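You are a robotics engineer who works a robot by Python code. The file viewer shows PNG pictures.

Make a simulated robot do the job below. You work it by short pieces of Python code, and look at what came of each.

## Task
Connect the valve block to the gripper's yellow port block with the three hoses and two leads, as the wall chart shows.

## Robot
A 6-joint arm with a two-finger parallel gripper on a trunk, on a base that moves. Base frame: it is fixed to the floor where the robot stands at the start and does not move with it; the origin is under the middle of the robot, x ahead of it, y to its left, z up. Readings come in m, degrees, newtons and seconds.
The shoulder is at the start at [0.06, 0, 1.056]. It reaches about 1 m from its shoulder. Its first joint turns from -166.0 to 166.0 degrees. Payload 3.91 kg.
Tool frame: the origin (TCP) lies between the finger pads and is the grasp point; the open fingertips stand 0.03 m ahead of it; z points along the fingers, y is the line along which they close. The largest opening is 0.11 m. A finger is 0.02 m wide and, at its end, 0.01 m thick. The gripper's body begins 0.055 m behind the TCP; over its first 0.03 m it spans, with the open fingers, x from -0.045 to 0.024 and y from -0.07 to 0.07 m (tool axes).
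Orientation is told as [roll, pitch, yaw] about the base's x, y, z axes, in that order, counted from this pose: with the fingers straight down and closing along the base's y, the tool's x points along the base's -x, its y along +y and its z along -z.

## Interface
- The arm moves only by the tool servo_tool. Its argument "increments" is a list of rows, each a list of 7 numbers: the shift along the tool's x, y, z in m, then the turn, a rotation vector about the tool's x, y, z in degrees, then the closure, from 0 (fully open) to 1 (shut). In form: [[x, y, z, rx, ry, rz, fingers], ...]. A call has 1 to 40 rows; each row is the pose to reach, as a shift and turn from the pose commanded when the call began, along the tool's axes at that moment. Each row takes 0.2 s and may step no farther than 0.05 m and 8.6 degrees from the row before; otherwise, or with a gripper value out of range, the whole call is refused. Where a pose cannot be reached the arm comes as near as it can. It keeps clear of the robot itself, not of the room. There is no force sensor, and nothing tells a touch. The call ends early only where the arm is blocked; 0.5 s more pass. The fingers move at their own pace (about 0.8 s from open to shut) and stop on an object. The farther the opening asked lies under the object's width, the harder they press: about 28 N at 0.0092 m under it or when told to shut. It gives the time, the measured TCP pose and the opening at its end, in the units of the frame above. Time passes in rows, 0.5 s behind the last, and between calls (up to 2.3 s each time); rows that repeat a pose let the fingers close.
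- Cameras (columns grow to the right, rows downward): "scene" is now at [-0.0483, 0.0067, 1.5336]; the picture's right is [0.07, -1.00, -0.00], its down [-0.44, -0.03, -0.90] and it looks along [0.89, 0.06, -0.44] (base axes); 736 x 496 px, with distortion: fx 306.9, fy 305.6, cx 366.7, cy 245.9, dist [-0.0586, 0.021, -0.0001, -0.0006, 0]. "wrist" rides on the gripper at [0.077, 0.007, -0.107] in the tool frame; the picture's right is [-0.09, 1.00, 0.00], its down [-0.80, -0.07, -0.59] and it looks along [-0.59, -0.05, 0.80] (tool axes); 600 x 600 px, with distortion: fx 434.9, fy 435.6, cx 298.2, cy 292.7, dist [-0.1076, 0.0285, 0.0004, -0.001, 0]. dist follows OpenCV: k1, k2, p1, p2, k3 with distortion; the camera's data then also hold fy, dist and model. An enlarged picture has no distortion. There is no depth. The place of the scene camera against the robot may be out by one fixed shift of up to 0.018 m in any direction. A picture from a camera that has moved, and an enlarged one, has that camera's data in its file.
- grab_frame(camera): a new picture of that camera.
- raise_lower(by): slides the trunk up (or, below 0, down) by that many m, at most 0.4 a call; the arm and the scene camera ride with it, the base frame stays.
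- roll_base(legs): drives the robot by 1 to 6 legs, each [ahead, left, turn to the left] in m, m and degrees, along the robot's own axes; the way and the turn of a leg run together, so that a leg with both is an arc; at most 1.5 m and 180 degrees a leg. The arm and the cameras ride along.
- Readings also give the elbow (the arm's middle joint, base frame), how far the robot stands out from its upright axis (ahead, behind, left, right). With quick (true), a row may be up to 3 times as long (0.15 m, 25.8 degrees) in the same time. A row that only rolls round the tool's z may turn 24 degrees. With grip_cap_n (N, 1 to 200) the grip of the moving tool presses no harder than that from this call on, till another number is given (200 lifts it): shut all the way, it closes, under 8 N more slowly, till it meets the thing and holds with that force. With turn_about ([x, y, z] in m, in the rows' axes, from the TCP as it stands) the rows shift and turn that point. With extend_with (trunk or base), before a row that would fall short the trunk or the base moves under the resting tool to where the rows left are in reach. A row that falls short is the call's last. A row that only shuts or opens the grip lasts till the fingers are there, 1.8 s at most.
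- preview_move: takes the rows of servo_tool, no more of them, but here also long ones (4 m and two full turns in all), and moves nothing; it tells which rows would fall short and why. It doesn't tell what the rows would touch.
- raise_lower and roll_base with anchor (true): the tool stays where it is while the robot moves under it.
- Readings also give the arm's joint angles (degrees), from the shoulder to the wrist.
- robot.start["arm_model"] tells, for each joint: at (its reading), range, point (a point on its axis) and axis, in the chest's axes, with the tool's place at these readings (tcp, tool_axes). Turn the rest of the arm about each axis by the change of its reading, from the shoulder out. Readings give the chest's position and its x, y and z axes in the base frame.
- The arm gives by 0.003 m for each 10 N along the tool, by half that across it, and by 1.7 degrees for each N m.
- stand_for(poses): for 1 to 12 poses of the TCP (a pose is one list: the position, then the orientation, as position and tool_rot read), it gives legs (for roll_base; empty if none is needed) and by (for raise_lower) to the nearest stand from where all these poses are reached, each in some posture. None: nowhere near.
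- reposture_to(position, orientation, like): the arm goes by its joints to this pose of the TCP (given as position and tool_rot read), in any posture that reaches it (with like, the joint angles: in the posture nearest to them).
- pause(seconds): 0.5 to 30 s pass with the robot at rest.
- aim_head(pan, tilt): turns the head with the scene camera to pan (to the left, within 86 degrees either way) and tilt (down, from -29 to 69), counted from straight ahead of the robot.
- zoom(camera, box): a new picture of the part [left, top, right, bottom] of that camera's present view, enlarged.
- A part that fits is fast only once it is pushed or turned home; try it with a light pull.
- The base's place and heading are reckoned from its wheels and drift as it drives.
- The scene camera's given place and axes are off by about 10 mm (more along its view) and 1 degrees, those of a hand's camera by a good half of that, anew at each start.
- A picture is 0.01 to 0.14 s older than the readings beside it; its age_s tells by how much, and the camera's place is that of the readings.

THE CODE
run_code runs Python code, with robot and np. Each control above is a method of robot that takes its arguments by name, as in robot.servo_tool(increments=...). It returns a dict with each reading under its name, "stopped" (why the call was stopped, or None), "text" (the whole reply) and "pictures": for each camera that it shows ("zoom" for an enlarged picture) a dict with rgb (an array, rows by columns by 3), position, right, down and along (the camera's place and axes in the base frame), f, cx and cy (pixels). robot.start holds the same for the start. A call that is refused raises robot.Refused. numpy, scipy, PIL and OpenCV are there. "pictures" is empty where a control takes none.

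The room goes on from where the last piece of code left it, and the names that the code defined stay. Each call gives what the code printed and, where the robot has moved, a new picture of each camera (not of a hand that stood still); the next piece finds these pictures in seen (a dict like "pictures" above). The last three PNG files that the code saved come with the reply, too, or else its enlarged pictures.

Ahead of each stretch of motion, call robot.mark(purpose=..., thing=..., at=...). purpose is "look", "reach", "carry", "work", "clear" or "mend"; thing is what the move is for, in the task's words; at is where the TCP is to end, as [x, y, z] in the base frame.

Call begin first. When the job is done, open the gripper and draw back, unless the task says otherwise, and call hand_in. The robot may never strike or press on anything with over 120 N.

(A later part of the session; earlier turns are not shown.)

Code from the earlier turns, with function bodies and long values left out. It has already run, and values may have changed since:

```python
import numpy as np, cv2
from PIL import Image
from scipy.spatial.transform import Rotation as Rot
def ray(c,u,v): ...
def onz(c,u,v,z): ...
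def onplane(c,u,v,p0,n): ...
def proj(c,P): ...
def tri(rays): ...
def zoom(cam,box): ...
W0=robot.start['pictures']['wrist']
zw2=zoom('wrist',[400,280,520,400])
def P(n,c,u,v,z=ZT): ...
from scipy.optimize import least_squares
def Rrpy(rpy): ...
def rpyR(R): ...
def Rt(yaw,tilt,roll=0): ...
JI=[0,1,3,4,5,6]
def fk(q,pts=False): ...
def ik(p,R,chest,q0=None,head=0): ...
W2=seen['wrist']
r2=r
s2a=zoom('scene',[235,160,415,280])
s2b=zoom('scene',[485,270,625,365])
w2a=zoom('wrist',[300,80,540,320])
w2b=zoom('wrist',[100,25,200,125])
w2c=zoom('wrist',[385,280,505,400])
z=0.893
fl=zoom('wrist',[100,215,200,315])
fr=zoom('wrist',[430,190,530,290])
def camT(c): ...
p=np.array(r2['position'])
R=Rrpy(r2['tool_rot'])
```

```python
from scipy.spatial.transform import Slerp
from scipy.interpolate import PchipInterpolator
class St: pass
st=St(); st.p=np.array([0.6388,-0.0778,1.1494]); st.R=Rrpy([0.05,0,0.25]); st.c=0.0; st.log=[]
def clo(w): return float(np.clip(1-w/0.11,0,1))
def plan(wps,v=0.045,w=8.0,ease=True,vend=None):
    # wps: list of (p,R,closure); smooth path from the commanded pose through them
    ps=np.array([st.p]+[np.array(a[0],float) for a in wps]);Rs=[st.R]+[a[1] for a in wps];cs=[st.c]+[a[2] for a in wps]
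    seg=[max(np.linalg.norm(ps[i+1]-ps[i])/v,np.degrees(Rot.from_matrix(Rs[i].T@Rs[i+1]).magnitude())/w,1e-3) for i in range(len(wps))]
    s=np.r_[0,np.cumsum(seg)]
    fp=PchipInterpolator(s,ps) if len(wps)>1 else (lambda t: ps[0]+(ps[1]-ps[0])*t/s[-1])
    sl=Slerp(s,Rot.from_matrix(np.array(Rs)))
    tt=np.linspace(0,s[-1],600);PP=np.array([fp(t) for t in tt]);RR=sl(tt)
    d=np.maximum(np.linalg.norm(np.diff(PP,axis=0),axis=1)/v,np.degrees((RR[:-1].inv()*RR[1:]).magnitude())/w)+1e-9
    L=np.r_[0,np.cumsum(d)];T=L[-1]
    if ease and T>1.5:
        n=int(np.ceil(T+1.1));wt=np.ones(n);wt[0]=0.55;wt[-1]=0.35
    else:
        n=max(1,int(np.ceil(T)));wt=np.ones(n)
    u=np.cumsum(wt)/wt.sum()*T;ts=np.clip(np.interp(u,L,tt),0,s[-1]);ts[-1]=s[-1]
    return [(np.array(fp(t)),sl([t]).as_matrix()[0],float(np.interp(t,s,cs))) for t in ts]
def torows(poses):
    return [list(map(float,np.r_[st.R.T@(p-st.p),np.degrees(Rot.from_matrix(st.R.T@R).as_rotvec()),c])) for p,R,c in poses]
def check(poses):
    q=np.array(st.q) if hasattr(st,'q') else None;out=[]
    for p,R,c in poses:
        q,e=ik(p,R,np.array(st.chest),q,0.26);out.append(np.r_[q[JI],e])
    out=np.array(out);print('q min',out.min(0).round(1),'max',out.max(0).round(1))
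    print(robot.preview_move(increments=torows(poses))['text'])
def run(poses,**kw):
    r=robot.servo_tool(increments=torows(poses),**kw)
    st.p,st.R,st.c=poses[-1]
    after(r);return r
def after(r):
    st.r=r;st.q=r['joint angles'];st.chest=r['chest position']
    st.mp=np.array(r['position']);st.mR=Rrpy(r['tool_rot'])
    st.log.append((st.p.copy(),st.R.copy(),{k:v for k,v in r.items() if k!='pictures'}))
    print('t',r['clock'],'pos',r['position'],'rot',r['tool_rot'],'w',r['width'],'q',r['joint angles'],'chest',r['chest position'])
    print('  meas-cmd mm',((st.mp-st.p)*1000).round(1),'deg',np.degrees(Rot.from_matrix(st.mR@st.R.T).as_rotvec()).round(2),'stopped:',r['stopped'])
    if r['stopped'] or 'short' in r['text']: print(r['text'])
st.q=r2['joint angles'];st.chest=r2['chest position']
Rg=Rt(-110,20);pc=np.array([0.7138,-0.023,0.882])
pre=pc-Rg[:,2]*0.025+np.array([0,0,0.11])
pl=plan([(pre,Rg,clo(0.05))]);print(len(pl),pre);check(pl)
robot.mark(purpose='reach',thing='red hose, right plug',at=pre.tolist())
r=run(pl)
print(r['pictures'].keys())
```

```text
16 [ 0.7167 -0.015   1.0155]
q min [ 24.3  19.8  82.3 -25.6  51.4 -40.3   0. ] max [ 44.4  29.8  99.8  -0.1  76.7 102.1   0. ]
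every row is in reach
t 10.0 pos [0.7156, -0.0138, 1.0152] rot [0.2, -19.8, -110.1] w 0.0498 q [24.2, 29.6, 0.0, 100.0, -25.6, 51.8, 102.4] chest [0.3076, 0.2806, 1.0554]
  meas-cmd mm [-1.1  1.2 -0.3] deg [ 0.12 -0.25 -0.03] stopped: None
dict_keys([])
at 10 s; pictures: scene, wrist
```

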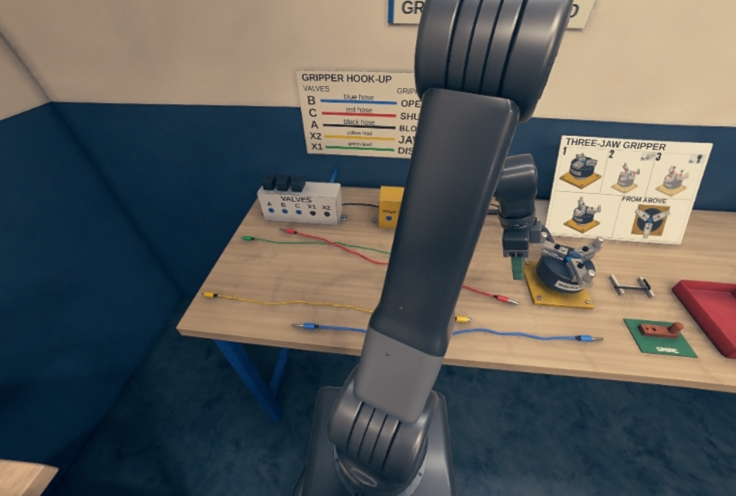

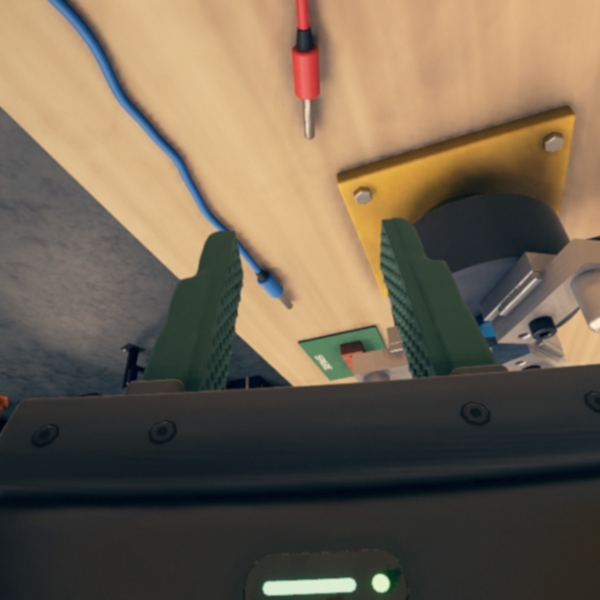

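```python
W3=seen['wrist'];S3=seen['scene'];r3=r
def cam_in_tool(rr,c):
    p=np.array(rr['position']);R=Rrpy(rr['tool_rot']);o,Rc=camT(c);return R.T@(o-p),R.T@Rc
print(*cam_in_tool(r3,W3))
w3a=zoom('wrist',[245,20,375,150]);w3b=zoom('wrist',[320,150,420,250]);w3c=zoom('wrist',[490,90,590,190]);w3d=zoom('wrist',[200,220,300,320])
def crop(c,box,s=6):
    im=Image.fromarray(c['rgb']).crop(box);return im.resize((im.width*s,im.height*s),Image.BICUBIC)
def mosaic(ims,name,cols=2):
    ims=[Image.fromarray(i['rgb']) if isinstance(i,dict) else (Image.fromarray(i) if isinstance(i,np.ndarray) else i) for i in ims]
    w=max(i.width for i in ims);h=max(i.height for i in ims);rows=(len(ims)+cols-1)//cols
    M=Image.new('RGB',(w*min(cols,len(ims)),h*rows))
    for k,i in enumerate(ims): M.paste(i,(k%cols*w,k//cols*h))
    M.save(name)
mosaic([w3a,w3b,w3c,w3d],'m1.png')
mosaic([crop(W2,(220,150,320,250)),crop(W2,(220,240,320,340))],'m2.png')
```

```text
[ 0.0792  0.0078 -0.1071] [[-0.0882 -0.7999 -0.5936]
 [ 0.9961 -0.0706 -0.0529]
 [ 0.0005 -0.596   0.803 ]]
at 10 s; pictures: m1.png, m2.png
```

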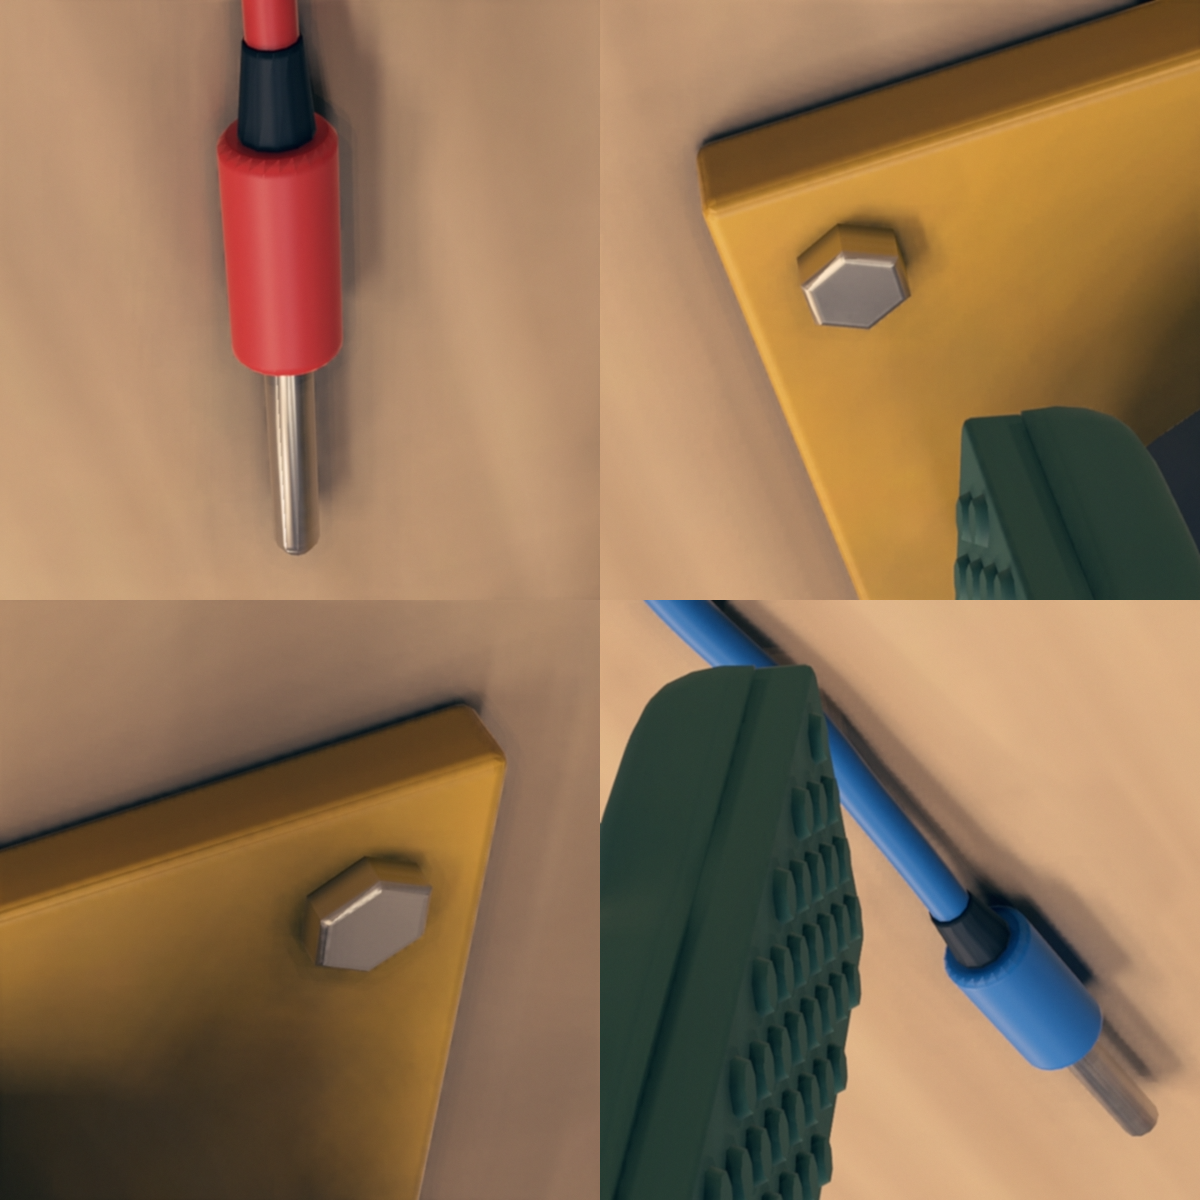

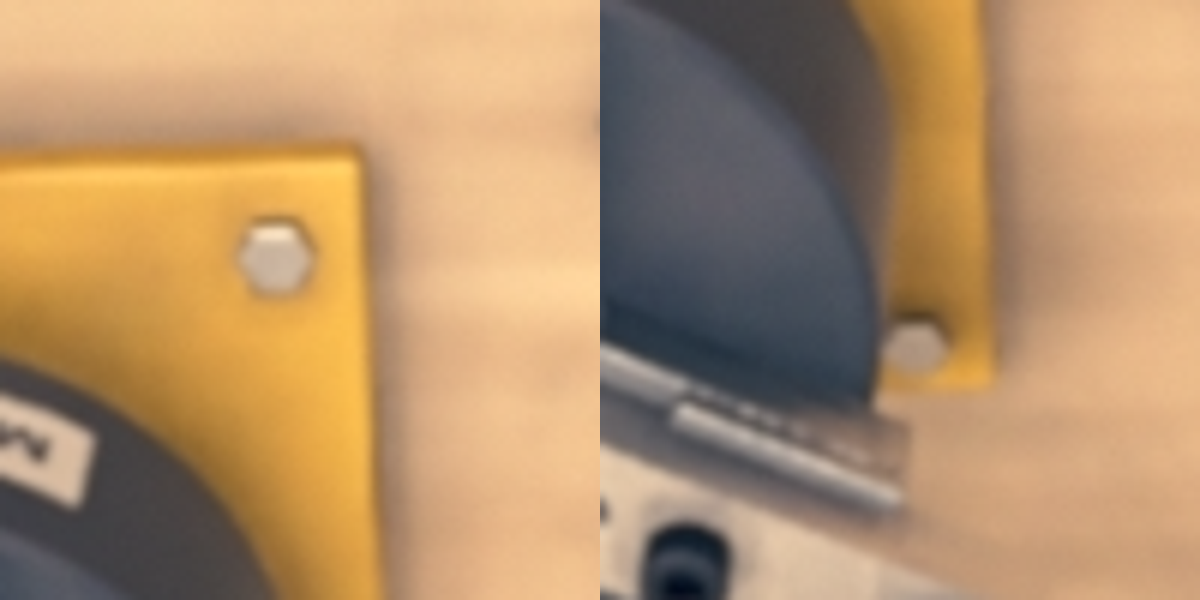

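```python
def nrm(c,u,v):
    o,d=ray(c,u,v);_,Rc=camT(c);x=np.linalg.solve(Rc,d);return x[:2]/x[2]
def orth(R): 
    U,_,V=np.linalg.svd(R);return U@V
views={};obs=[];fobs=[]
def addview(n,c,rr): 
    o,Rc=camT(c);views[n]=dict(o=o,R=orth(Rc),p=np.array(rr['position']),Rt=Rrpy(rr['tool_rot']),w=rr['width'])
def ob(vn,pn,c,u,v,s=0.4): obs.append((vn,pn,nrm(c,u,v),s/435))
def fob(vn,sx,sy,c,u,v): fobs.append((views[vn]['w'],sx,sy,nrm(c,u,v)))
addview('W2',W2,r2);addview('W3',W3,r3)
ob('W2','b1',W2,265.5,192.8);ob('W2','b2',W2,272.2,297.2);ob('W2','c1t',W2,279.7,177.2,.7);ob('W2','c1b',W2,279.2,173.7,1);ob('W2','c2t',W2,285.3,303.8,.7)
ob('W2','rt',w2a,50,240,.6);ob('W2','rb',w2a,206,284,.6);ob('W2','bt',w2b,107,346,.6);ob('W2','bb',w2b,537,311)
ob('W3','b1',w3b,256,291);ob('W3','b2',w3c,374,326);ob('W3','c1t',w3b,106,213,.7);ob('W3','c1b',w3b,99,146,1);ob('W3','c2t',w3c,505,162,.7)
ob('W3','rt',w3a,297,548,.7);ob('W3','rb',w3a,270,41,.6);ob('W3','bt',w3d,545,527,.7);ob('W3','bb',w3d,349,304)
fob('W2',1,1,fr,214,155);fob('W2',-1,1,fr,168,419);fob('W2',1,-1,fl,321,141);fob('W2',-1,-1,fl,404,405)
fob('W3',1,1,w3b,363,418);fob('W3',1,-1,w3d,212,65);fob('W3',-1,-1,w3d,263,325)
def nominal():
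    a=[(v['Rt'].T@(v['o']-v['p']),v['Rt'].T@v['R']) for v in views.values()]
    return np.mean([x[0] for x in a],0),orth(np.mean([x[1] for x in a],0))
def BA(verbose=True,extra=None):
    global CO,CR,PTS,DT,DR,VP
    o0,Rc0=nominal()
    vn=list(views);pn=sorted({o[1] for o in obs});
    init={}
    for n in pn:
        rs=[(views[o[0]]['o'],views[o[0]]['R']@np.r_[o[2],1]/np.linalg.norm(np.r_[o[2],1])) for o in obs if o[1]==n]
        init[n]=tri(rs)[0] if len(rs)>1 else rs[0][0]+rs[0][1]*0.2
    x0=np.r_[np.zeros(9),np.zeros(6*len(vn)),np.concatenate([init[n] for n in pn])]
    def un(x):
        dt=x[:3];dR=Rot.from_rotvec(x[3:6]).as_matrix();V={}
        for i,n in enumerate(vn):
            e=x[9+6*i:15+6*i];v=views[n]
            V[n]=(v['o']+v['R']@dt+e[:3],Rot.from_rotvec(e[3:]).as_matrix()@v['R']@dR)
        return dt,dR,V,{n:x[9+6*len(vn)+3*i:12+6*len(vn)+3*i] for i,n in enumerate(pn)}
    def f(x):
        dt,dR,V,Pp=un(x);res=[]
        for v,n,m,s in obs:
            q=V[v][1].T@(Pp[n]-V[v][0]);res+=list((q[:2]/q[2]-m)/s)
        o=o0+Rc0@dt;Rc=Rc0@dR
        for w_,sx,sy,m in fobs:
            q=Rc.T@(np.array([sx*(0.01+x[6]),sy*(w_/2+x[7]),0.03+x[8]])-o);res+=list((q[:2]/q[2]-m)/(0.6/435))
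        res+=list(x[:3]/0.005)+list(x[3:6]/np.radians(0.5))+list(x[6:9]/0.0006)
        for i in range(len(vn)): res+=list(x[9+6*i:12+6*i]/0.0004)+list(x[12+6*i:15+6*i]/np.radians(0.08))
        if extra: res+=extra(Pp)
        return np.array(res)
    s=least_squares(f,x0,x_scale=0.001);x=s.x;DT,DR,VP,PTS=un(x)
    CO=o0+Rc0@DT;CR=Rc0@DR
    cov=np.linalg.pinv(s.jac.T@s.jac);sd=np.sqrt(np.diag(cov))
    if verbose:
        print('dt mm',(DT*1000).round(2),'+-',(sd[:3]*1000).round(2),'dr',np.degrees(x[3:6]).round(2),'+-',np.degrees(sd[3:6]).round(2),'finger',(x[6:9]*1000).round(2),'chi2',round(2*s.cost,1),len(s.fun)-len(x))
        print('CO',CO)
        for i,n in enumerate(pn): print(' ',n,PTS[n],(sd[9+6*len(vn)+3*i:12+6*len(vn)+3*i]*1000).round(1))
        for i,o in enumerate(obs):
            if np.abs(s.fun[2*i:2*i+2]).max()>2: print('  big',o[:2],s.fun[2*i:2*i+2])
    return s
s=BA()
def fix(c):
    o,Rc=camT(c);Rc=orth(Rc);d=dict(c);d['position']=o+Rc@DT;Rn=Rc@DR;d['right'],d['down'],d['along']=Rn.T;return d
```

```text
dt mm [-7.82 -2.3  -0.37] +- [0.57 0.6  0.92] dr [-0.    0.83  0.04] +- [0.18 0.19 0.1 ] finger [-0.38  0.74  0.11] chi2 23.7 23
CO [ 0.0809  0.0006 -0.1058]
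  b1 [ 0.7189 -0.1131  0.8797] [0.6 0.9 1.5]
  b2 [ 0.8395 -0.1202  0.8794] [0.9 1.2 1.7]
  bb [ 0.6134 -0.1627  0.8705] [0.8 1.  1.7]
  bt [ 0.6131 -0.2275  0.8714] [0.9 1.4 2.1]
  c1b [ 0.707  -0.0992  0.8642] [0.8 1.2 2. ]
  c1t [ 0.7067 -0.0988  0.8752] [0.6 1.  1.7]
  c2t [ 0.8526 -0.1072  0.8754] [1.1 1.4 2. ]
  rb [0.7259 0.0002 0.8728] [0.6 0.8 1.7]
  rt [ 0.7036 -0.0605  0.8718] [0.6 0.9 1.6]
at 10 s; pictures: none, as the robot has not moved
```

```python
ZT=0.8642;RP=0.0072;TILT=20
def grasp_pose(tip,yaw,Lpin,clear=0.0007,tilt=None,back=0.0145):
    tilt=TILT if tilt is None else tilt
    a=np.array([np.cos(np.radians(yaw)),np.sin(np.radians(yaw)),0]);R=Rt(yaw,tilt)
    c=np.array([tip[0],tip[1],ZT+RP])-a*(Lpin+back)
    h=clear+0.01*np.sin(np.radians(tilt))       # height of the fingertip's middle
    d=(RP-h)/np.cos(np.radians(tilt))           # plug axis this far from the fingertip
    return c-R[:,2]*(0.03-d),R
pg,Rg=grasp_pose(PTS['rt'],-110.2,0.029);print(pg)
robot.mark(purpose='reach',thing='red hose, right plug',at=pg.tolist())
r=run(plan([(pg+[0,0,0.028],Rg,clo(0.036))]))
W4=robot.grab_frame(camera='wrist')['pictures']['wrist'];r4=r
print(*cam_in_tool(r4,W4))
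print(proj(fix(W4),np.array([PTS[k] for k in ['rt','rb','b1','b2','bt']])))
```

```text
[ 0.7218 -0.0111  0.8965]
t 12.5 pos [0.7213, -0.0089, 0.9269] rot [-0.1, -20.0, -110.1] w 0.0359 q [23.7, 39.5, 0.0, 104.3, -32.3, 39.7, 112.5] chest [0.3079, 0.2806, 1.0554]
  meas-cmd mm [-0.5  2.2  2.4] deg [0.03 0.09 0.07] stopped: None
[ 0.0784  0.0073 -0.1077] [[-0.0887 -0.8004 -0.5928]
 [ 0.996  -0.0717 -0.0523]
 [-0.0007 -0.595   0.8037]]
[[315.6662 262.3566]
 [308.8698 155.9898]
 [377.786  317.6452]
 [609.2554 265.5658]
 [291.6284 398.9057]]
at 13 s; pictures: scene, wrist
```

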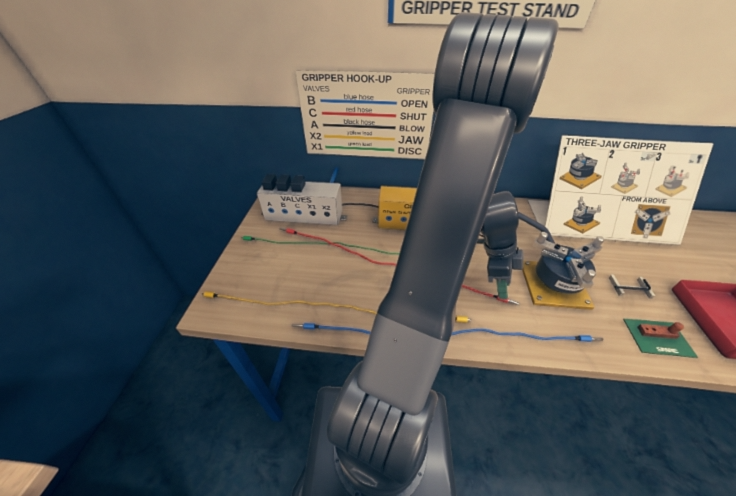

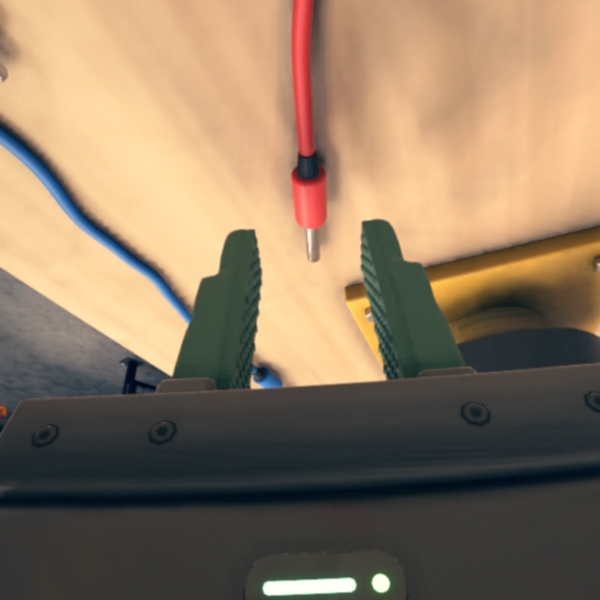

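```python
g=robot.grab_frame(camera='wrist');print(g.keys(),g['text'])
print(W4['position'],seen['wrist']['position'],g['pictures']['wrist']['position'],W4['age_s'])
W4=g['pictures']['wrist']
w4a=zoom('wrist',[250,145,375,270]);w4b=zoom('wrist',[300,210,400,310]);w4c=zoom('wrist',[200,210,300,310])
print(w4a['position'])
mosaic([w4a,w4b,w4c],'m1.png')
```

```text
dict_keys(['stopped', 'text', 'taken', 'pictures']) taken
[0.7663 0.0923 1.0013] [0.7663 0.0923 1.0013] [0.7663 0.0923 1.0013] 0.04
[0.7663 0.0923 1.0013]
at 13 s; pictures: m1.png
```

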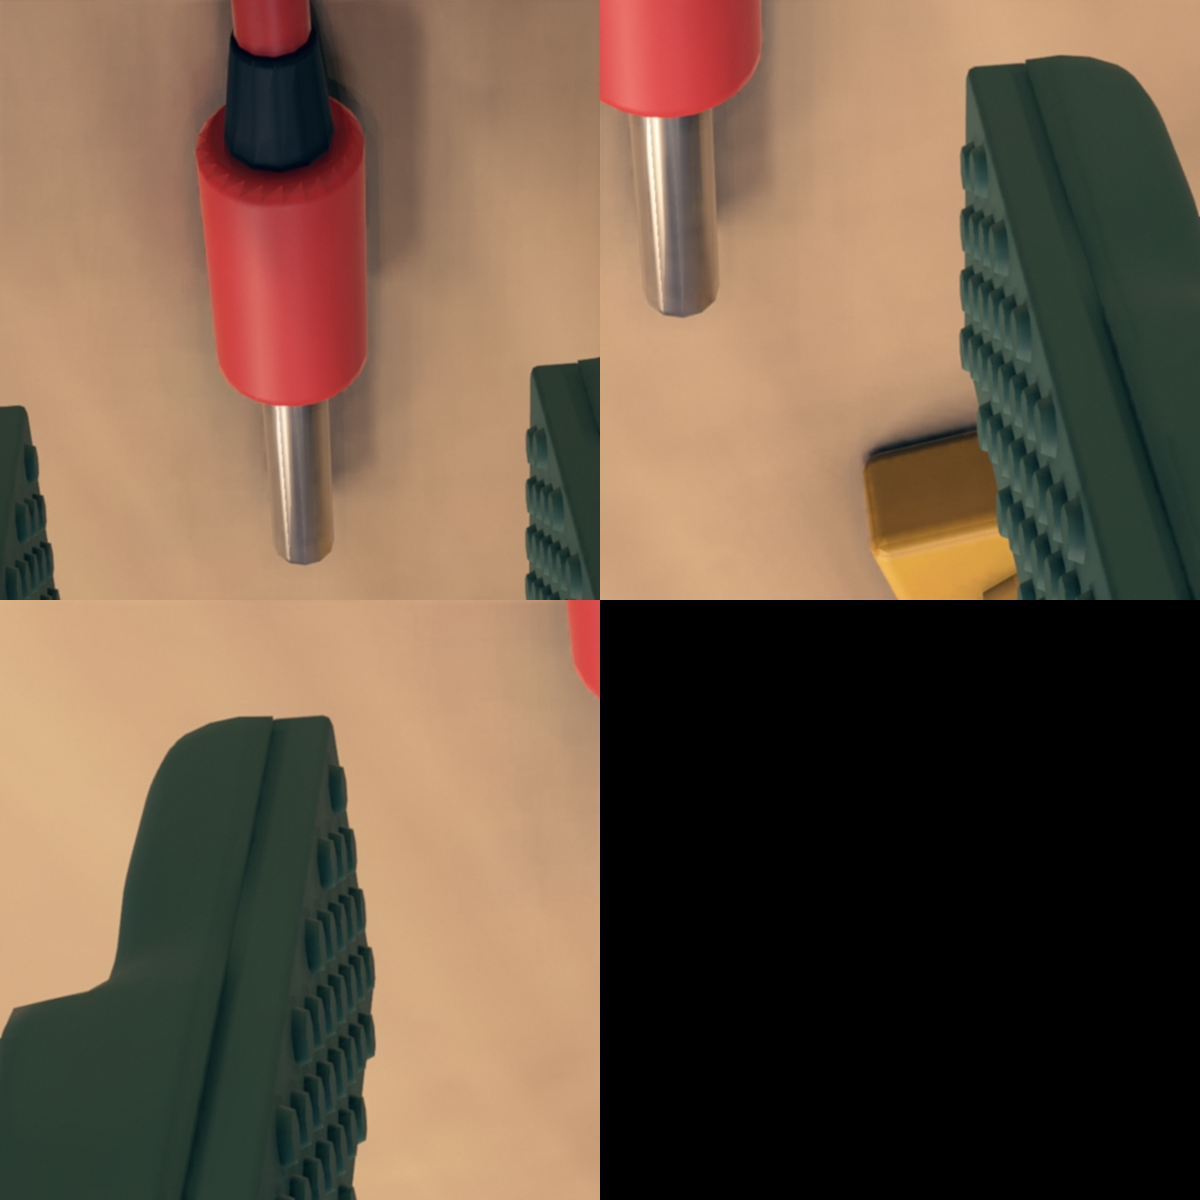

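```python
addview('W4',W4,r4)
ob('W4','rt',w4a,304,545,.8);ob('W4','rb',w4a,273,36,.6);ob('W4','c1t',w4b,272,556,.7);ob('W4','c1b',w4b,264,455,1)
fob('W4',1,1,w4b,367,67);fob('W4',1,-1,w4c,330,115);fob('W4',-1,-1,w4c,372,380)
s=BA()
o0,Rc0=nominal();print(o0)
def tool_from_cam(c):
    o,Rc=camT(c);R=orth(Rc)@Rc0.T;return o-R@o0,R
for c,k in [(W3,0),(W4,1)]:
    p,R=tool_from_cam(c);print((p-st.log[k][0])*1000,np.degrees(Rot.from_matrix(R@st.log[k][1].T).as_rotvec()))
for n in views:
    o,Rc=VP[n];R=Rc@CR.T;print(n,o-R@CO,views[n]['p'],rpyR(R))
for rr in [r2,r3,r4]:
    p,R=fk(rr['joint angles']);A=np.array(rr['chest axes']).T;print(A@p+rr['chest position'],rr['position'])
```

```text
dt mm [-7.26 -1.98 -0.36] +- [0.51 0.55 0.78] dr [ 0.13  0.75 -0.01] +- [0.16 0.17 0.09] finger [-0.41  0.81  0.09] chi2 29.3 37
CO [ 0.0806  0.0008 -0.1063]
  b1 [ 0.7188 -0.1134  0.8781] [0.5 0.9 1.1]
  b2 [ 0.8399 -0.1206  0.8777] [0.7 1.1 1.3]
  bb [ 0.6128 -0.1632  0.8688] [0.7 0.8 1.2]
  bt [ 0.6125 -0.2284  0.8695] [0.9 1.2 1.6]
  c1b [ 0.7066 -0.0993  0.8628] [0.6 1.1 1.4]
  c1t [ 0.7063 -0.0988  0.8741] [0.5 0.9 1.2]
  c2t [ 0.8531 -0.1075  0.8736] [0.9 1.3 1.6]
  rb [0.7259 0.0002 0.8709] [0.4 0.7 1.2]
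  rt [ 0.7034 -0.0607  0.8696] [0.5 0.8 1.1]
[ 0.0782  0.0079 -0.1071]
[-1.0793  2.0025 -0.4835] [ 0.0728 -0.1642 -0.0369]
[-0.907   2.7735  2.8975] [0.0097 0.0752 0.0573]
W2 [ 0.6397 -0.0764  1.1488] [ 0.639  -0.0776  1.1494] [0.1947 0.1098 0.3191]
W3 [ 0.7157 -0.0129  1.0147] [ 0.7156 -0.0138  1.0152] [   0.1183  -19.8478 -110.0792]
W4 [ 0.7211 -0.0087  0.9276] [ 0.7213 -0.0089  0.9269] [  -0.0609  -20.0469 -110.0821]
[ 0.6377 -0.0764  1.1485] [0.639, -0.0776, 1.1494]
[ 0.715 -0.013  1.015] [0.7156, -0.0138, 1.0152]
[ 0.7207 -0.0076  0.9269] [0.7213, -0.0089, 0.9269]
at 13 s; pictures: none, as the robot has not moved
```

```python
ZT=0.8630;RP=0.0070
def tool_now(c=None):
    if c is None: c=robot.grab_frame(camera='wrist')['pictures']['wrist']
    return tool_from_cam(c)
pg,Rg=grasp_pose(PTS['rt'],-110.3,0.029);print(pg)
pm,Rm=tool_now(W4);off=(pm+st.mp)/2-st.p
r=run(plan([(pg-off+[0,0,0.0005],Rg,clo(0.028))],v=0.02))
pm,Rm=tool_now();print('cam-based',pm,rpyR(Rm),'to target',(pg-pm)*1000)
```

```text
[ 0.7217 -0.0113  0.8953]
t 13.5 pos [0.7219, -0.0124, 0.8939] rot [-0.3, -20.0, -110.1] w 0.028 q [24.4, 43.8, 0.0, 104.9, -35.9, 35.6, 116.3] chest [0.308, 0.2805, 1.0554]
  meas-cmd mm [-0.5  1.4  0.7] deg [0.1  0.26 0.1 ] stopped: None
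cam-based [ 0.7227 -0.0131  0.8939] [  -0.4063  -19.8961 -110.0415] to target [-0.9909  1.8962  1.3894]
at 14 s; pictures: scene, wrist
```

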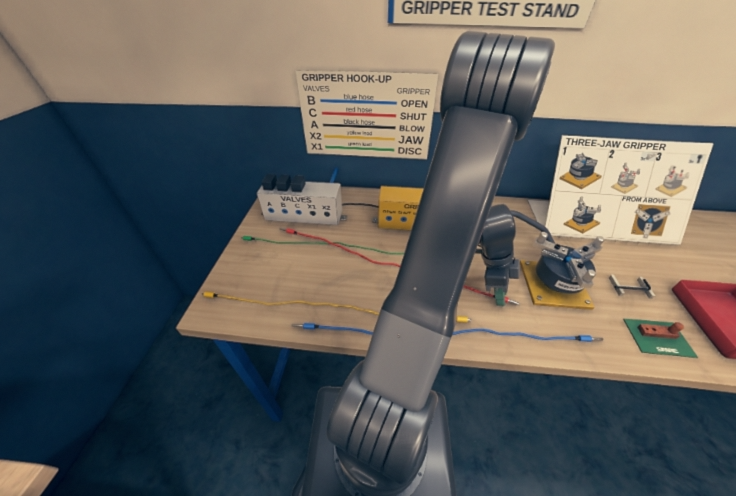

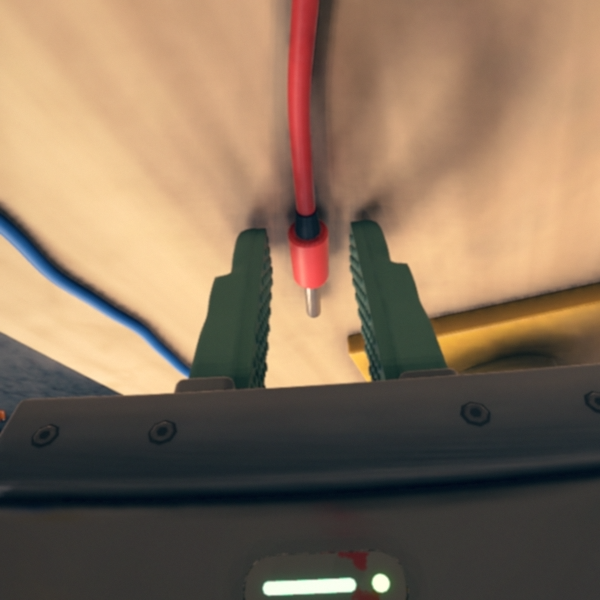

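```python
W5=seen['wrist'];r5=r
w5a=zoom('wrist',[250,200,375,325]);w5b=zoom('wrist',[300,290,400,390])
mosaic([w5a,w5b],'m1.png')
print(proj(fix(w5a),np.array([PTS[k] for k in ['rt','rb']])),proj(fix(w5b),np.array([PTS[k] for k in ['c1t','c1b']])))
```

```text
[[293.7293 554.3425]
 [249.3751  63.4   ]] [[280.2256 398.7174]
 [272.9755 279.6074]]
at 14 s; pictures: m1.png
```

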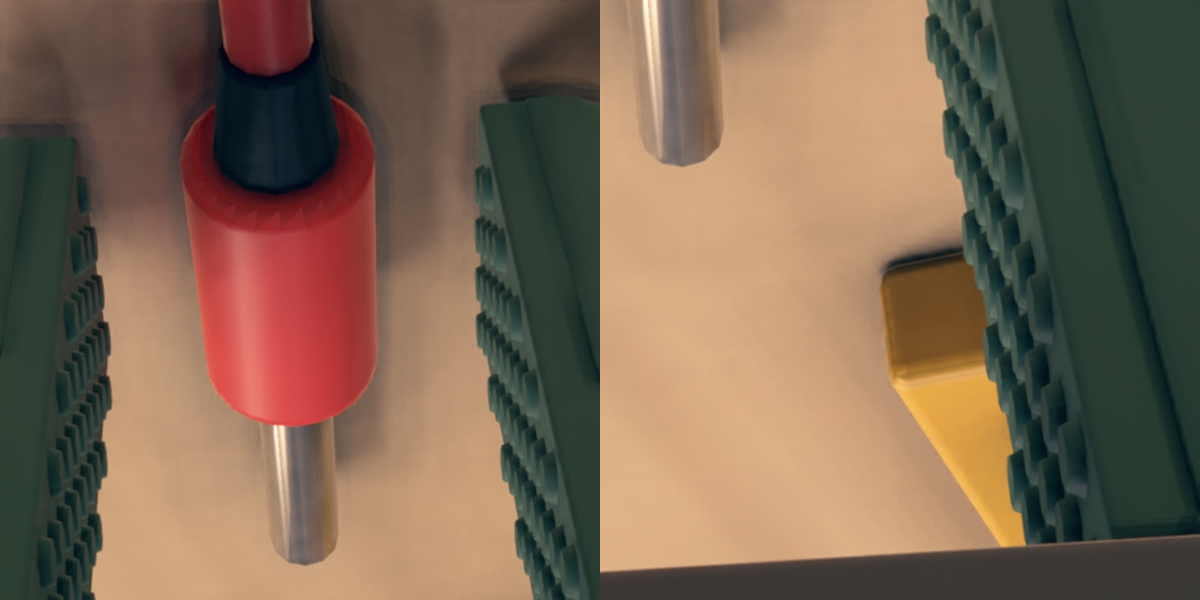

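```python
addview('W5',W5,r5)
ob('W5','rt',w5a,305,543,.8);ob('W5','rb',w5a,268,50,.6);ob('W5','c1t',w5b,290,383,.7);ob('W5','c1b',w5b,282,268,1)
fob('W5',1,1,w5a,480,104);fob('W5',1,-1,w5a,77,138)
s=BA()
o,Rc=VP['W5'];R=Rc@CR.T;p=o-R@CO;print(p,rpyR(R))
for k in ['rt','rb']: print(k,R.T@(PTS[k]-p))
```

```text
dt mm [-7.6  -1.96 -0.57] +- [0.48 0.52 0.73] dr [0.14 0.77 0.03] +- [0.15 0.16 0.09] finger [-0.42  0.84  0.05] chi2 37.8 49
CO [ 0.0806  0.0008 -0.1064]
  b1 [ 0.7189 -0.1137  0.8775] [0.5 0.8 1. ]
  b2 [ 0.8404 -0.121   0.8771] [0.6 1.1 1.2]
  bb [ 0.6127 -0.1636  0.8681] [0.7 0.8 1.1]
  bt [ 0.6124 -0.2289  0.8688] [0.8 1.1 1.5]
  c1b [ 0.7067 -0.0996  0.8621] [0.6 1.1 1.1]
  c1t [ 0.7064 -0.0992  0.8733] [0.5 0.9 1. ]
  c2t [ 0.8537 -0.108   0.8731] [0.8 1.3 1.5]
  rb [0.7261 0.0001 0.8702] [0.4 0.7 1. ]
  rt [ 0.7035 -0.0609  0.8689] [0.5 0.8 0.9]
[ 0.7219 -0.0129  0.8943] [  -0.4127  -19.9647 -110.0662]
rt [-0.0396 -0.0005  0.0413]
rb [ 0.0211 -0.0003  0.0179]
at 14 s; pictures: none, as the robot has not moved
```

```python
r=run([(st.p+[0.0001,0.0004,0.0002],st.R,1.0)]+[(st.p+[0.0001,0.0004,0.0002],st.R,1.0)]*2)
r6=r;W6=robot.grab_frame(camera='wrist')['pictures']['wrist']
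w6a=zoom('wrist',[250,200,375,325])
```

```text
t 14.9 pos [0.7217, -0.0121, 0.8941] rot [-0.5, -19.9, -110.0] w 0.0123 q [24.4, 43.7, 0.0, 104.9, -35.8, 35.7, 116.1] chest [0.308, 0.2805, 1.0554]
  meas-cmd mm [-0.8  1.3  0.7] deg [0.26 0.41 0.13] stopped: None
at 15 s; pictures: scene, wrist, 052_zoom.png
```

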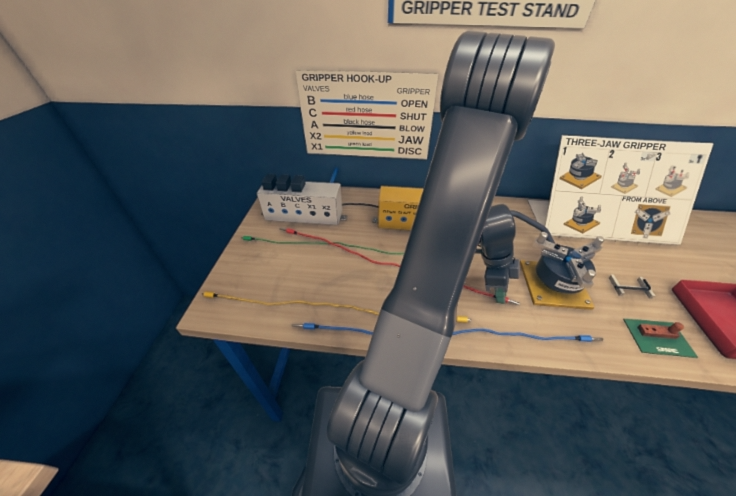

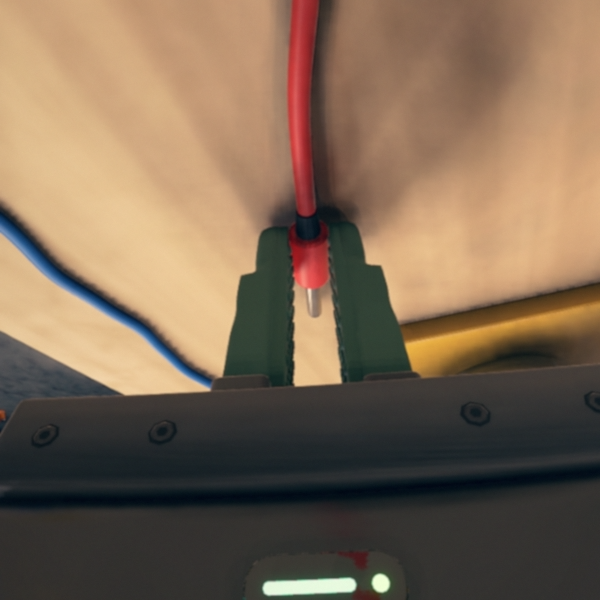

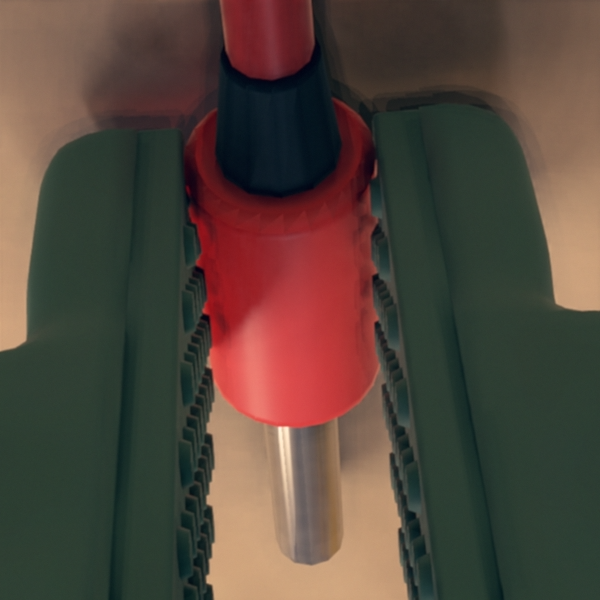

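```python
# correct the head camera (present head pose) from points known through the hand camera
yfr=onz(fix(w2c),176,402,ZT);print('yellow FR',yfr,onz(fix(w2c),600,393,ZT))
gR=onz(fix(w2c),166,122,ZT+RP);print('green R tip',gR,onz(fix(w2c),357,118,ZT+RP))
print('yel R',onz(fix(w2a),417,68,ZT+RP),onz(fix(w2a),546,65,ZT+RP))
kn=[(s2b,(617,358),PTS['bt']),(s2b,(470,351),PTS['bb']),(s2b,(177,173),PTS['rt']),(s2b,(279,142),PTS['b1']),(s2b,(251,167),PTS['c1t'])]
for c,uv,Pk in kn: print(onz(c,*uv,Pk[2])-Pk)
a=onz(s2a,587,284,ZT);b=onz(s2a,689,289,ZT);v1=onz(s2a,125,251,ZT);v2=onz(s2a,423,270,ZT);print(a,b,v1,v2)
nn=np.cross(v2-v1,[0,0,1]);print(np.degrees(np.arctan2(-nn[1],-nn[0])))
for n,uv in dict(A=(150,211),B=(206,214),C=(264,218),X1=(321,222),X2=(379,227),top=(413,160),sol=(275,101)).items(): print(n,onplane(s2a,*uv,v1,nn))
for n,uv in dict(OPEN=(628,244),SHUT=(689,248)).items(): print(n,onplane(s2a,*uv,a,nn))
```

```text
yellow FR [0.9711 0.0564 0.863 ] [0.978  0.1702 0.863 ]
green R tip [0.869  0.0429 0.87  ] [0.8718 0.0881 0.87  ]
yel R [0.6522 0.0702 0.87  ] [0.6548 0.1156 0.87  ]
[ 0.0034 -0.0086  0.    ]
[ 0.0032 -0.0098  0.    ]
[ 0.0029 -0.0092  0.    ]
[ 0.003  -0.0082  0.    ]
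[ 0.0026 -0.0062  0.    ]
[0.9825 0.2908 0.863 ] [0.9809 0.2112 0.863 ] [1.0025 0.6643 0.863 ] [0.9922 0.4212 0.863 ]
-2.4142830968064954
A [1.0012 0.634  0.9056]
B [0.9993 0.5891 0.906 ]
C [0.9974 0.5431 0.9056]
X1 [0.9955 0.4981 0.9051]
X2 [0.9936 0.4528 0.9037]
top [0.9922 0.4215 0.9683]
sol [0.9963 0.5181 1.0126]
OPEN [0.9812 0.2608 0.9054]
SHUT [0.9793 0.2148 0.9052]
at 15 s; pictures: none, as the robot has not moved
```

```python
YAW=-3.0
def ax(yaw): return np.array([np.cos(np.radians(yaw)),np.sin(np.radians(yaw)),0])
tipT=np.array([-0.0396,0,0.0413])
port=np.array([0.980,0.222,0.905]);Ri=Rt(YAW,20)
tgt=port-ax(YAW)*0.06+[0,0,0.022]-Ri@tipT
robot.mark(purpose='carry',thing='red hose to SHUT',at=(port-Ri@tipT+ax(YAW)*0.029).tolist())
pl=plan([(st.p+[0.005,0.012,0.045],Rt(-105,20),1.0),((st.p+tgt)/2+[0,0,0.05],Rt(-55,20),1.0),(tgt,Ri,1.0)]);check(pl)
r=run(pl)
```

```text
q min [ -1.7  31.1 100.  -33.8  24.3   8.2   0. ] max [ 23.8  40.8 108.1  -3.9  38.8 112.1   0. ]
every row is in reach
t 19.0 pos [0.8676, 0.2282, 0.9517] rot [-0.1, -20.1, -2.8] w 0.0123 q [-1.9, 35.4, 0.0, 100.5, -4.5, 24.2, 8.8] chest [0.3087, 0.2821, 1.0566]
  meas-cmd mm [-1.2  0.4 -0.6] deg [-0.1  -0.1   0.17] stopped: None
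at 19 s; pictures: scene, wrist
```

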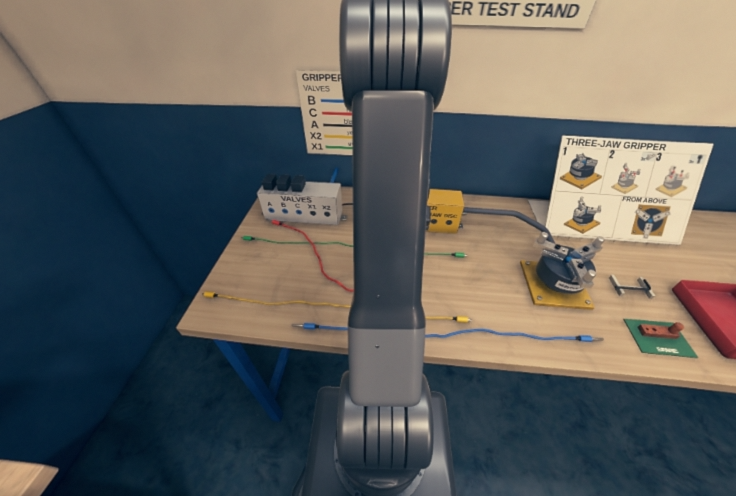

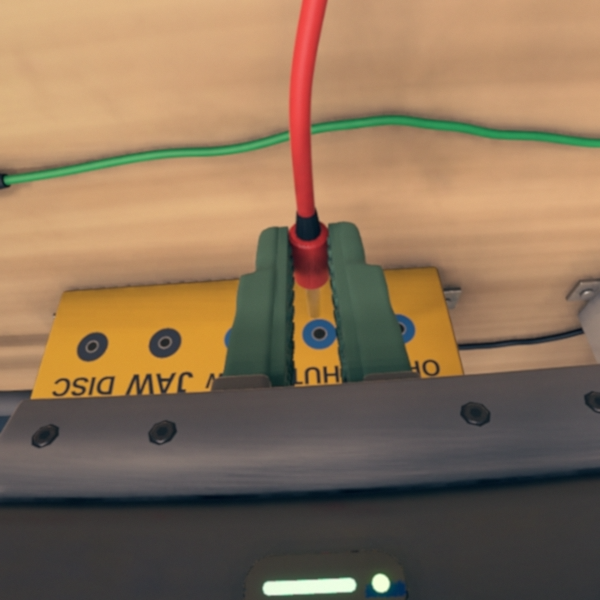

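```python
W7=seen['wrist'];r7=r;S7=seen['scene']
w7a=zoom('wrist',[250,200,375,325]);w7b=zoom('wrist',[270,280,370,380]);w7c=zoom('wrist',[45,275,195,425]);w7d=zoom('wrist',[370,255,470,355])
mosaic([w7a,w7b,w7c,w7d],'m1.png')
s7a=zoom('scene',[235,160,415,280]);s7b=zoom('scene',[400,170,520,270])
mosaic([s7a,s7b],'m2.png')
```

```text
at 19 s; pictures: m1.png, m2.png
```

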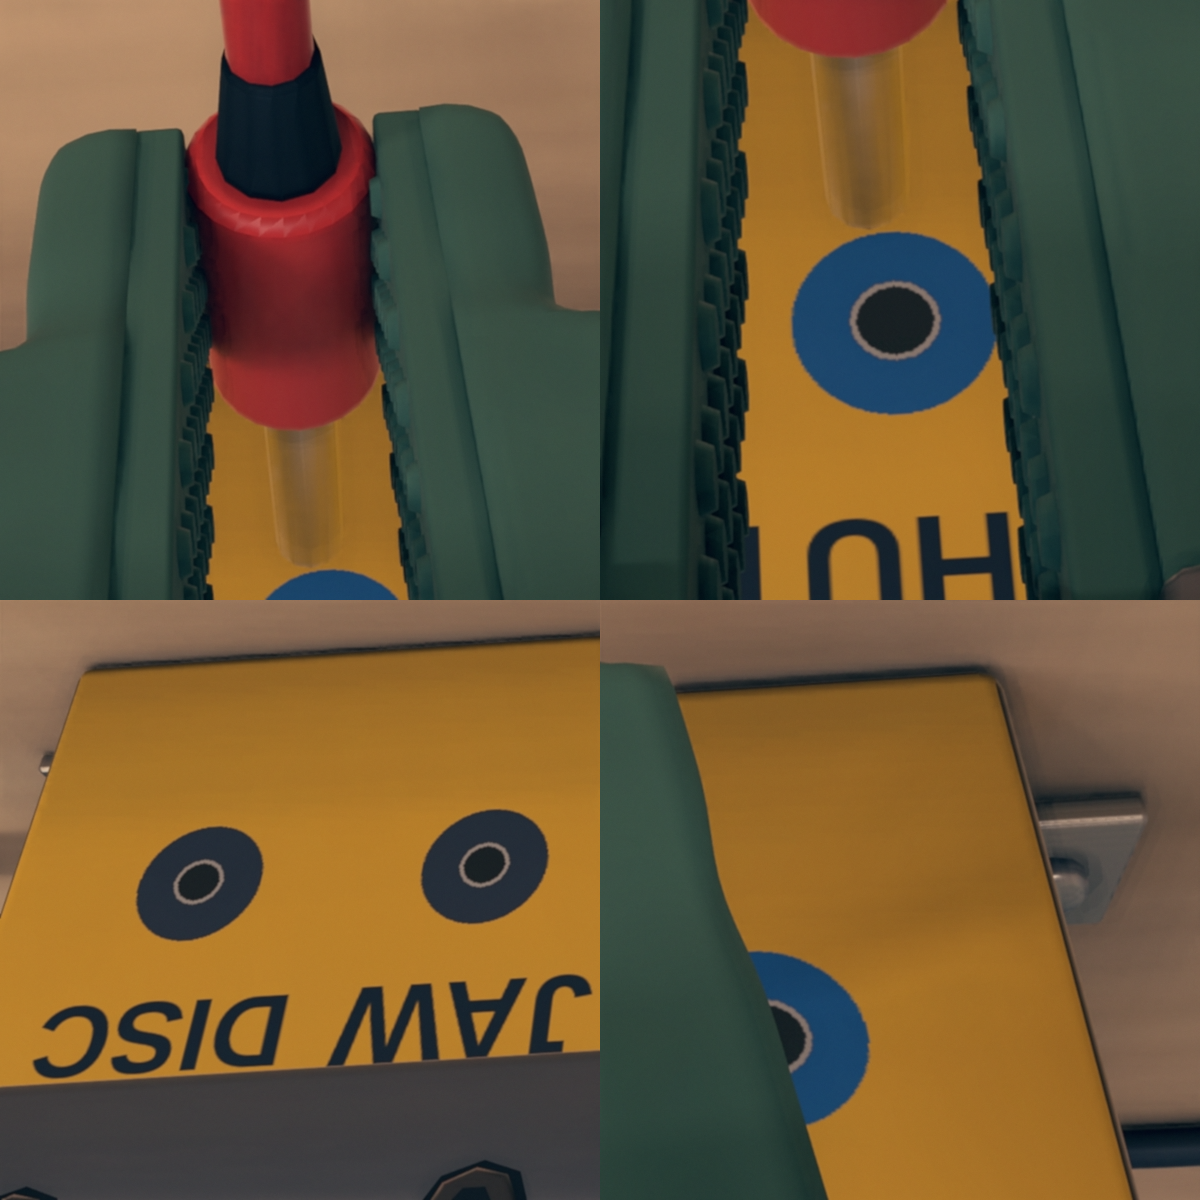

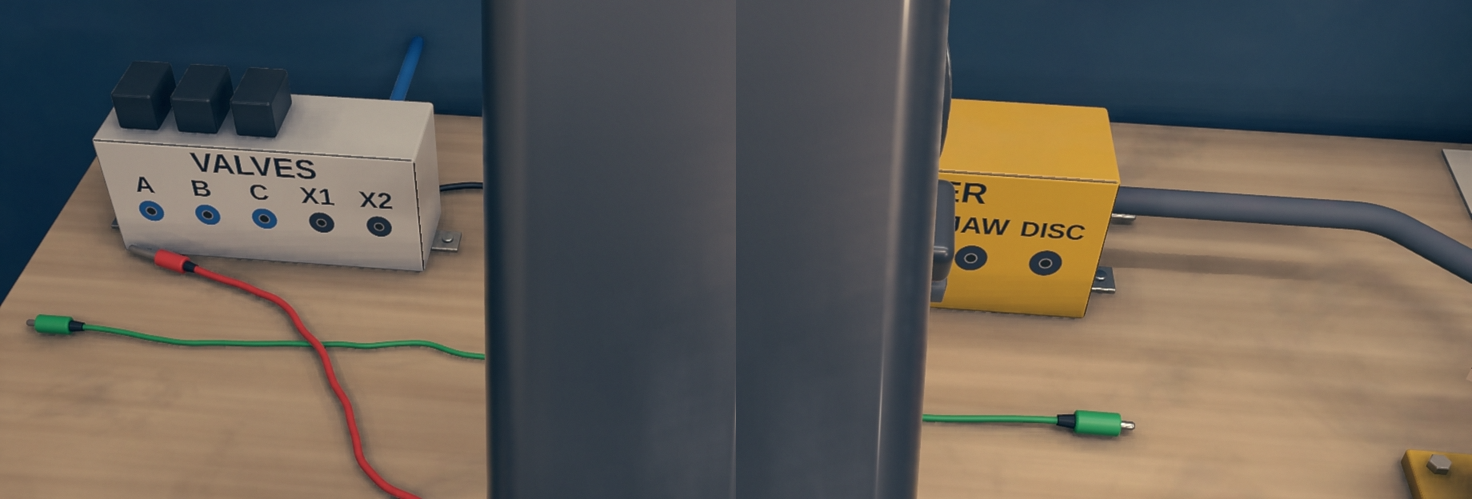

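```python
from scipy.ndimage import map_coordinates, gaussian_filter
def ringfit(c,u,v,rmin=12,rmax=70,angs=None):
    g=gaussian_filter(c['rgb'].astype(float).min(2)+0.5*c['rgb'][:,:,0],1.0)
    for it in range(2):
        pts=[]
        for a in (np.radians(np.arange(0,360,5)) if angs is None else np.radians(angs)):
            rr=np.arange(3,rmax,0.25);pr=map_coordinates(g,[v+rr*np.sin(a),u+rr*np.cos(a)],order=1)
            base=np.median(pr[:int(rmin*2)]);idx=np.where((pr>base+30)&(rr>rmin*0.5))[0]
            if not len(idx): continue
            i=idx[0]
            while i+1<len(pr) and pr[i+1]>=pr[i]: i+=1
            pts.append((u+rr[i]*np.cos(a),v+rr[i]*np.sin(a)))
        pts=np.array(pts,np.float32)
        for k in range(3):
            (cx,cy),(A,B),th=cv2.fitEllipse(pts);t=np.radians(th)
            d=pts-[cx,cy];e=np.hypot((d[:,0]*np.cos(t)+d[:,1]*np.sin(t))/(A/2),(-d[:,0]*np.sin(t)+d[:,1]*np.cos(t))/(B/2))-1
            pts=pts[np.abs(e)<max(0.03,2.0*e.std())]
        u,v=cx,cy
    return (cx,cy),(round(A,1),round(B,1),len(pts))
m7={}
for n,c,uv in [('SHUT',w7b,(295,320)),('DISC',w7c,(198,281)),('JAW',w7c,(484,264))]:
    m,e=ringfit(c,*uv);m7[n]=(c,m);print(n,m,e)
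a=onz(fix(w7c),84,70,ZT);b=onz(fix(w7d),395,72,ZT);print(a,b,np.degrees(np.arctan2(-(b-a)[0],(b-a)[1])))
nn=np.cross(b-a,[0,0,1])
for n,(c,m) in m7.items(): print(n,onplane(fix(c),*m,a,nn))
print('OPEN',onplane(fix(w7d),166,438,a,nn))
print([onplane(fix(w7b),*uv,a,nn) for uv in [(192,322),(295,232),(295,414),(255,320),(335,320)]])
```

```text
SHUT (294.7607421875, 319.941650390625) (72.8, 83.7, 72)
DISC (198.31838989257812, 281.56201171875) (35.7, 49.8, 72)
JAW (484.02288818359375, 264.4102783203125) (37.6, 48.1, 72)
[0.9695 0.0579 0.863 ] [0.9845 0.3017 0.863 ] -3.526577892096718
SHUT [0.9797 0.2245 0.9057]
DISC [0.9713 0.0879 0.9055]
JAW [0.9741 0.1334 0.9056]
OPEN [0.9825 0.2701 0.9058]
[array([0.9791, 0.2146, 0.9052]), array([0.9798, 0.2252, 0.8958]), array([0.9797, 0.2239, 0.9157]), array([0.9795, 0.2207, 0.9054]), array([0.98  , 0.2284, 0.9059])]
at 19 s; pictures: none, as the robot has not moved
```

```python
YAW=-3.5;Ri=Rt(YAW,20)
addview('W7',W7,r7)
for n,(c,m) in m7.items(): ob('W7',n,c,*m,.2)
def in_tool_ray(c,u,v):
    d=CR@np.r_[nrm(c,u,v),1];return CO.copy(),d/np.linalg.norm(d)
o,d=in_tool_ray(w7a,308,546);print('tip',o+d*(0.0413-o[2])/d[2])
o,d=in_tool_ray(w7a,268,55);print('boot',o+d*(0.0179-o[2])/d[2])
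tipT=np.array([-0.0398,-0.0003,0.0413])
port=np.array([0.9797,0.2245,0.9057])
tgt=port-ax(YAW)*0.007-Ri@tipT
off=np.array([-0.0008,0.0008,0.0])
r=run(plan([(tgt-off,Ri,1.0)],v=0.025))
W8=robot.grab_frame(camera='wrist')['pictures']['wrist'];r8=r
pm,Rm=tool_now(W8);print('cam-based',pm,rpyR(Rm),'to target',(tgt-pm)*1000)
w8a=zoom('wrist',[265,255,365,355]);w8b=zoom('wrist',[0,260,160,420]);w8c=zoom('wrist',[370,230,520,380])
mosaic([w8a,w8b,w8c],'m1.png')
```

```text
tip [-0.0399 -0.0002  0.0413]
boot [ 0.0207 -0.0002  0.0179]
t 20.2 pos [0.9203, 0.2286, 0.9306] rot [-0.1, -19.9, -3.3] w 0.0123 q [-1.7, 42.3, 0.0, 91.8, -4.4, 26.1, 9.0] chest [0.309, 0.2821, 1.0566]
  meas-cmd mm [-1.8  1.  -0.3] deg [-0.09  0.11  0.17] stopped: None
cam-based [0.9212 0.2276 0.9323] [ -0.2299 -19.8563  -3.3166] to target [ 0.1324  0.7598 -1.4236]
at 20 s; pictures: scene, wrist, m1.png
```

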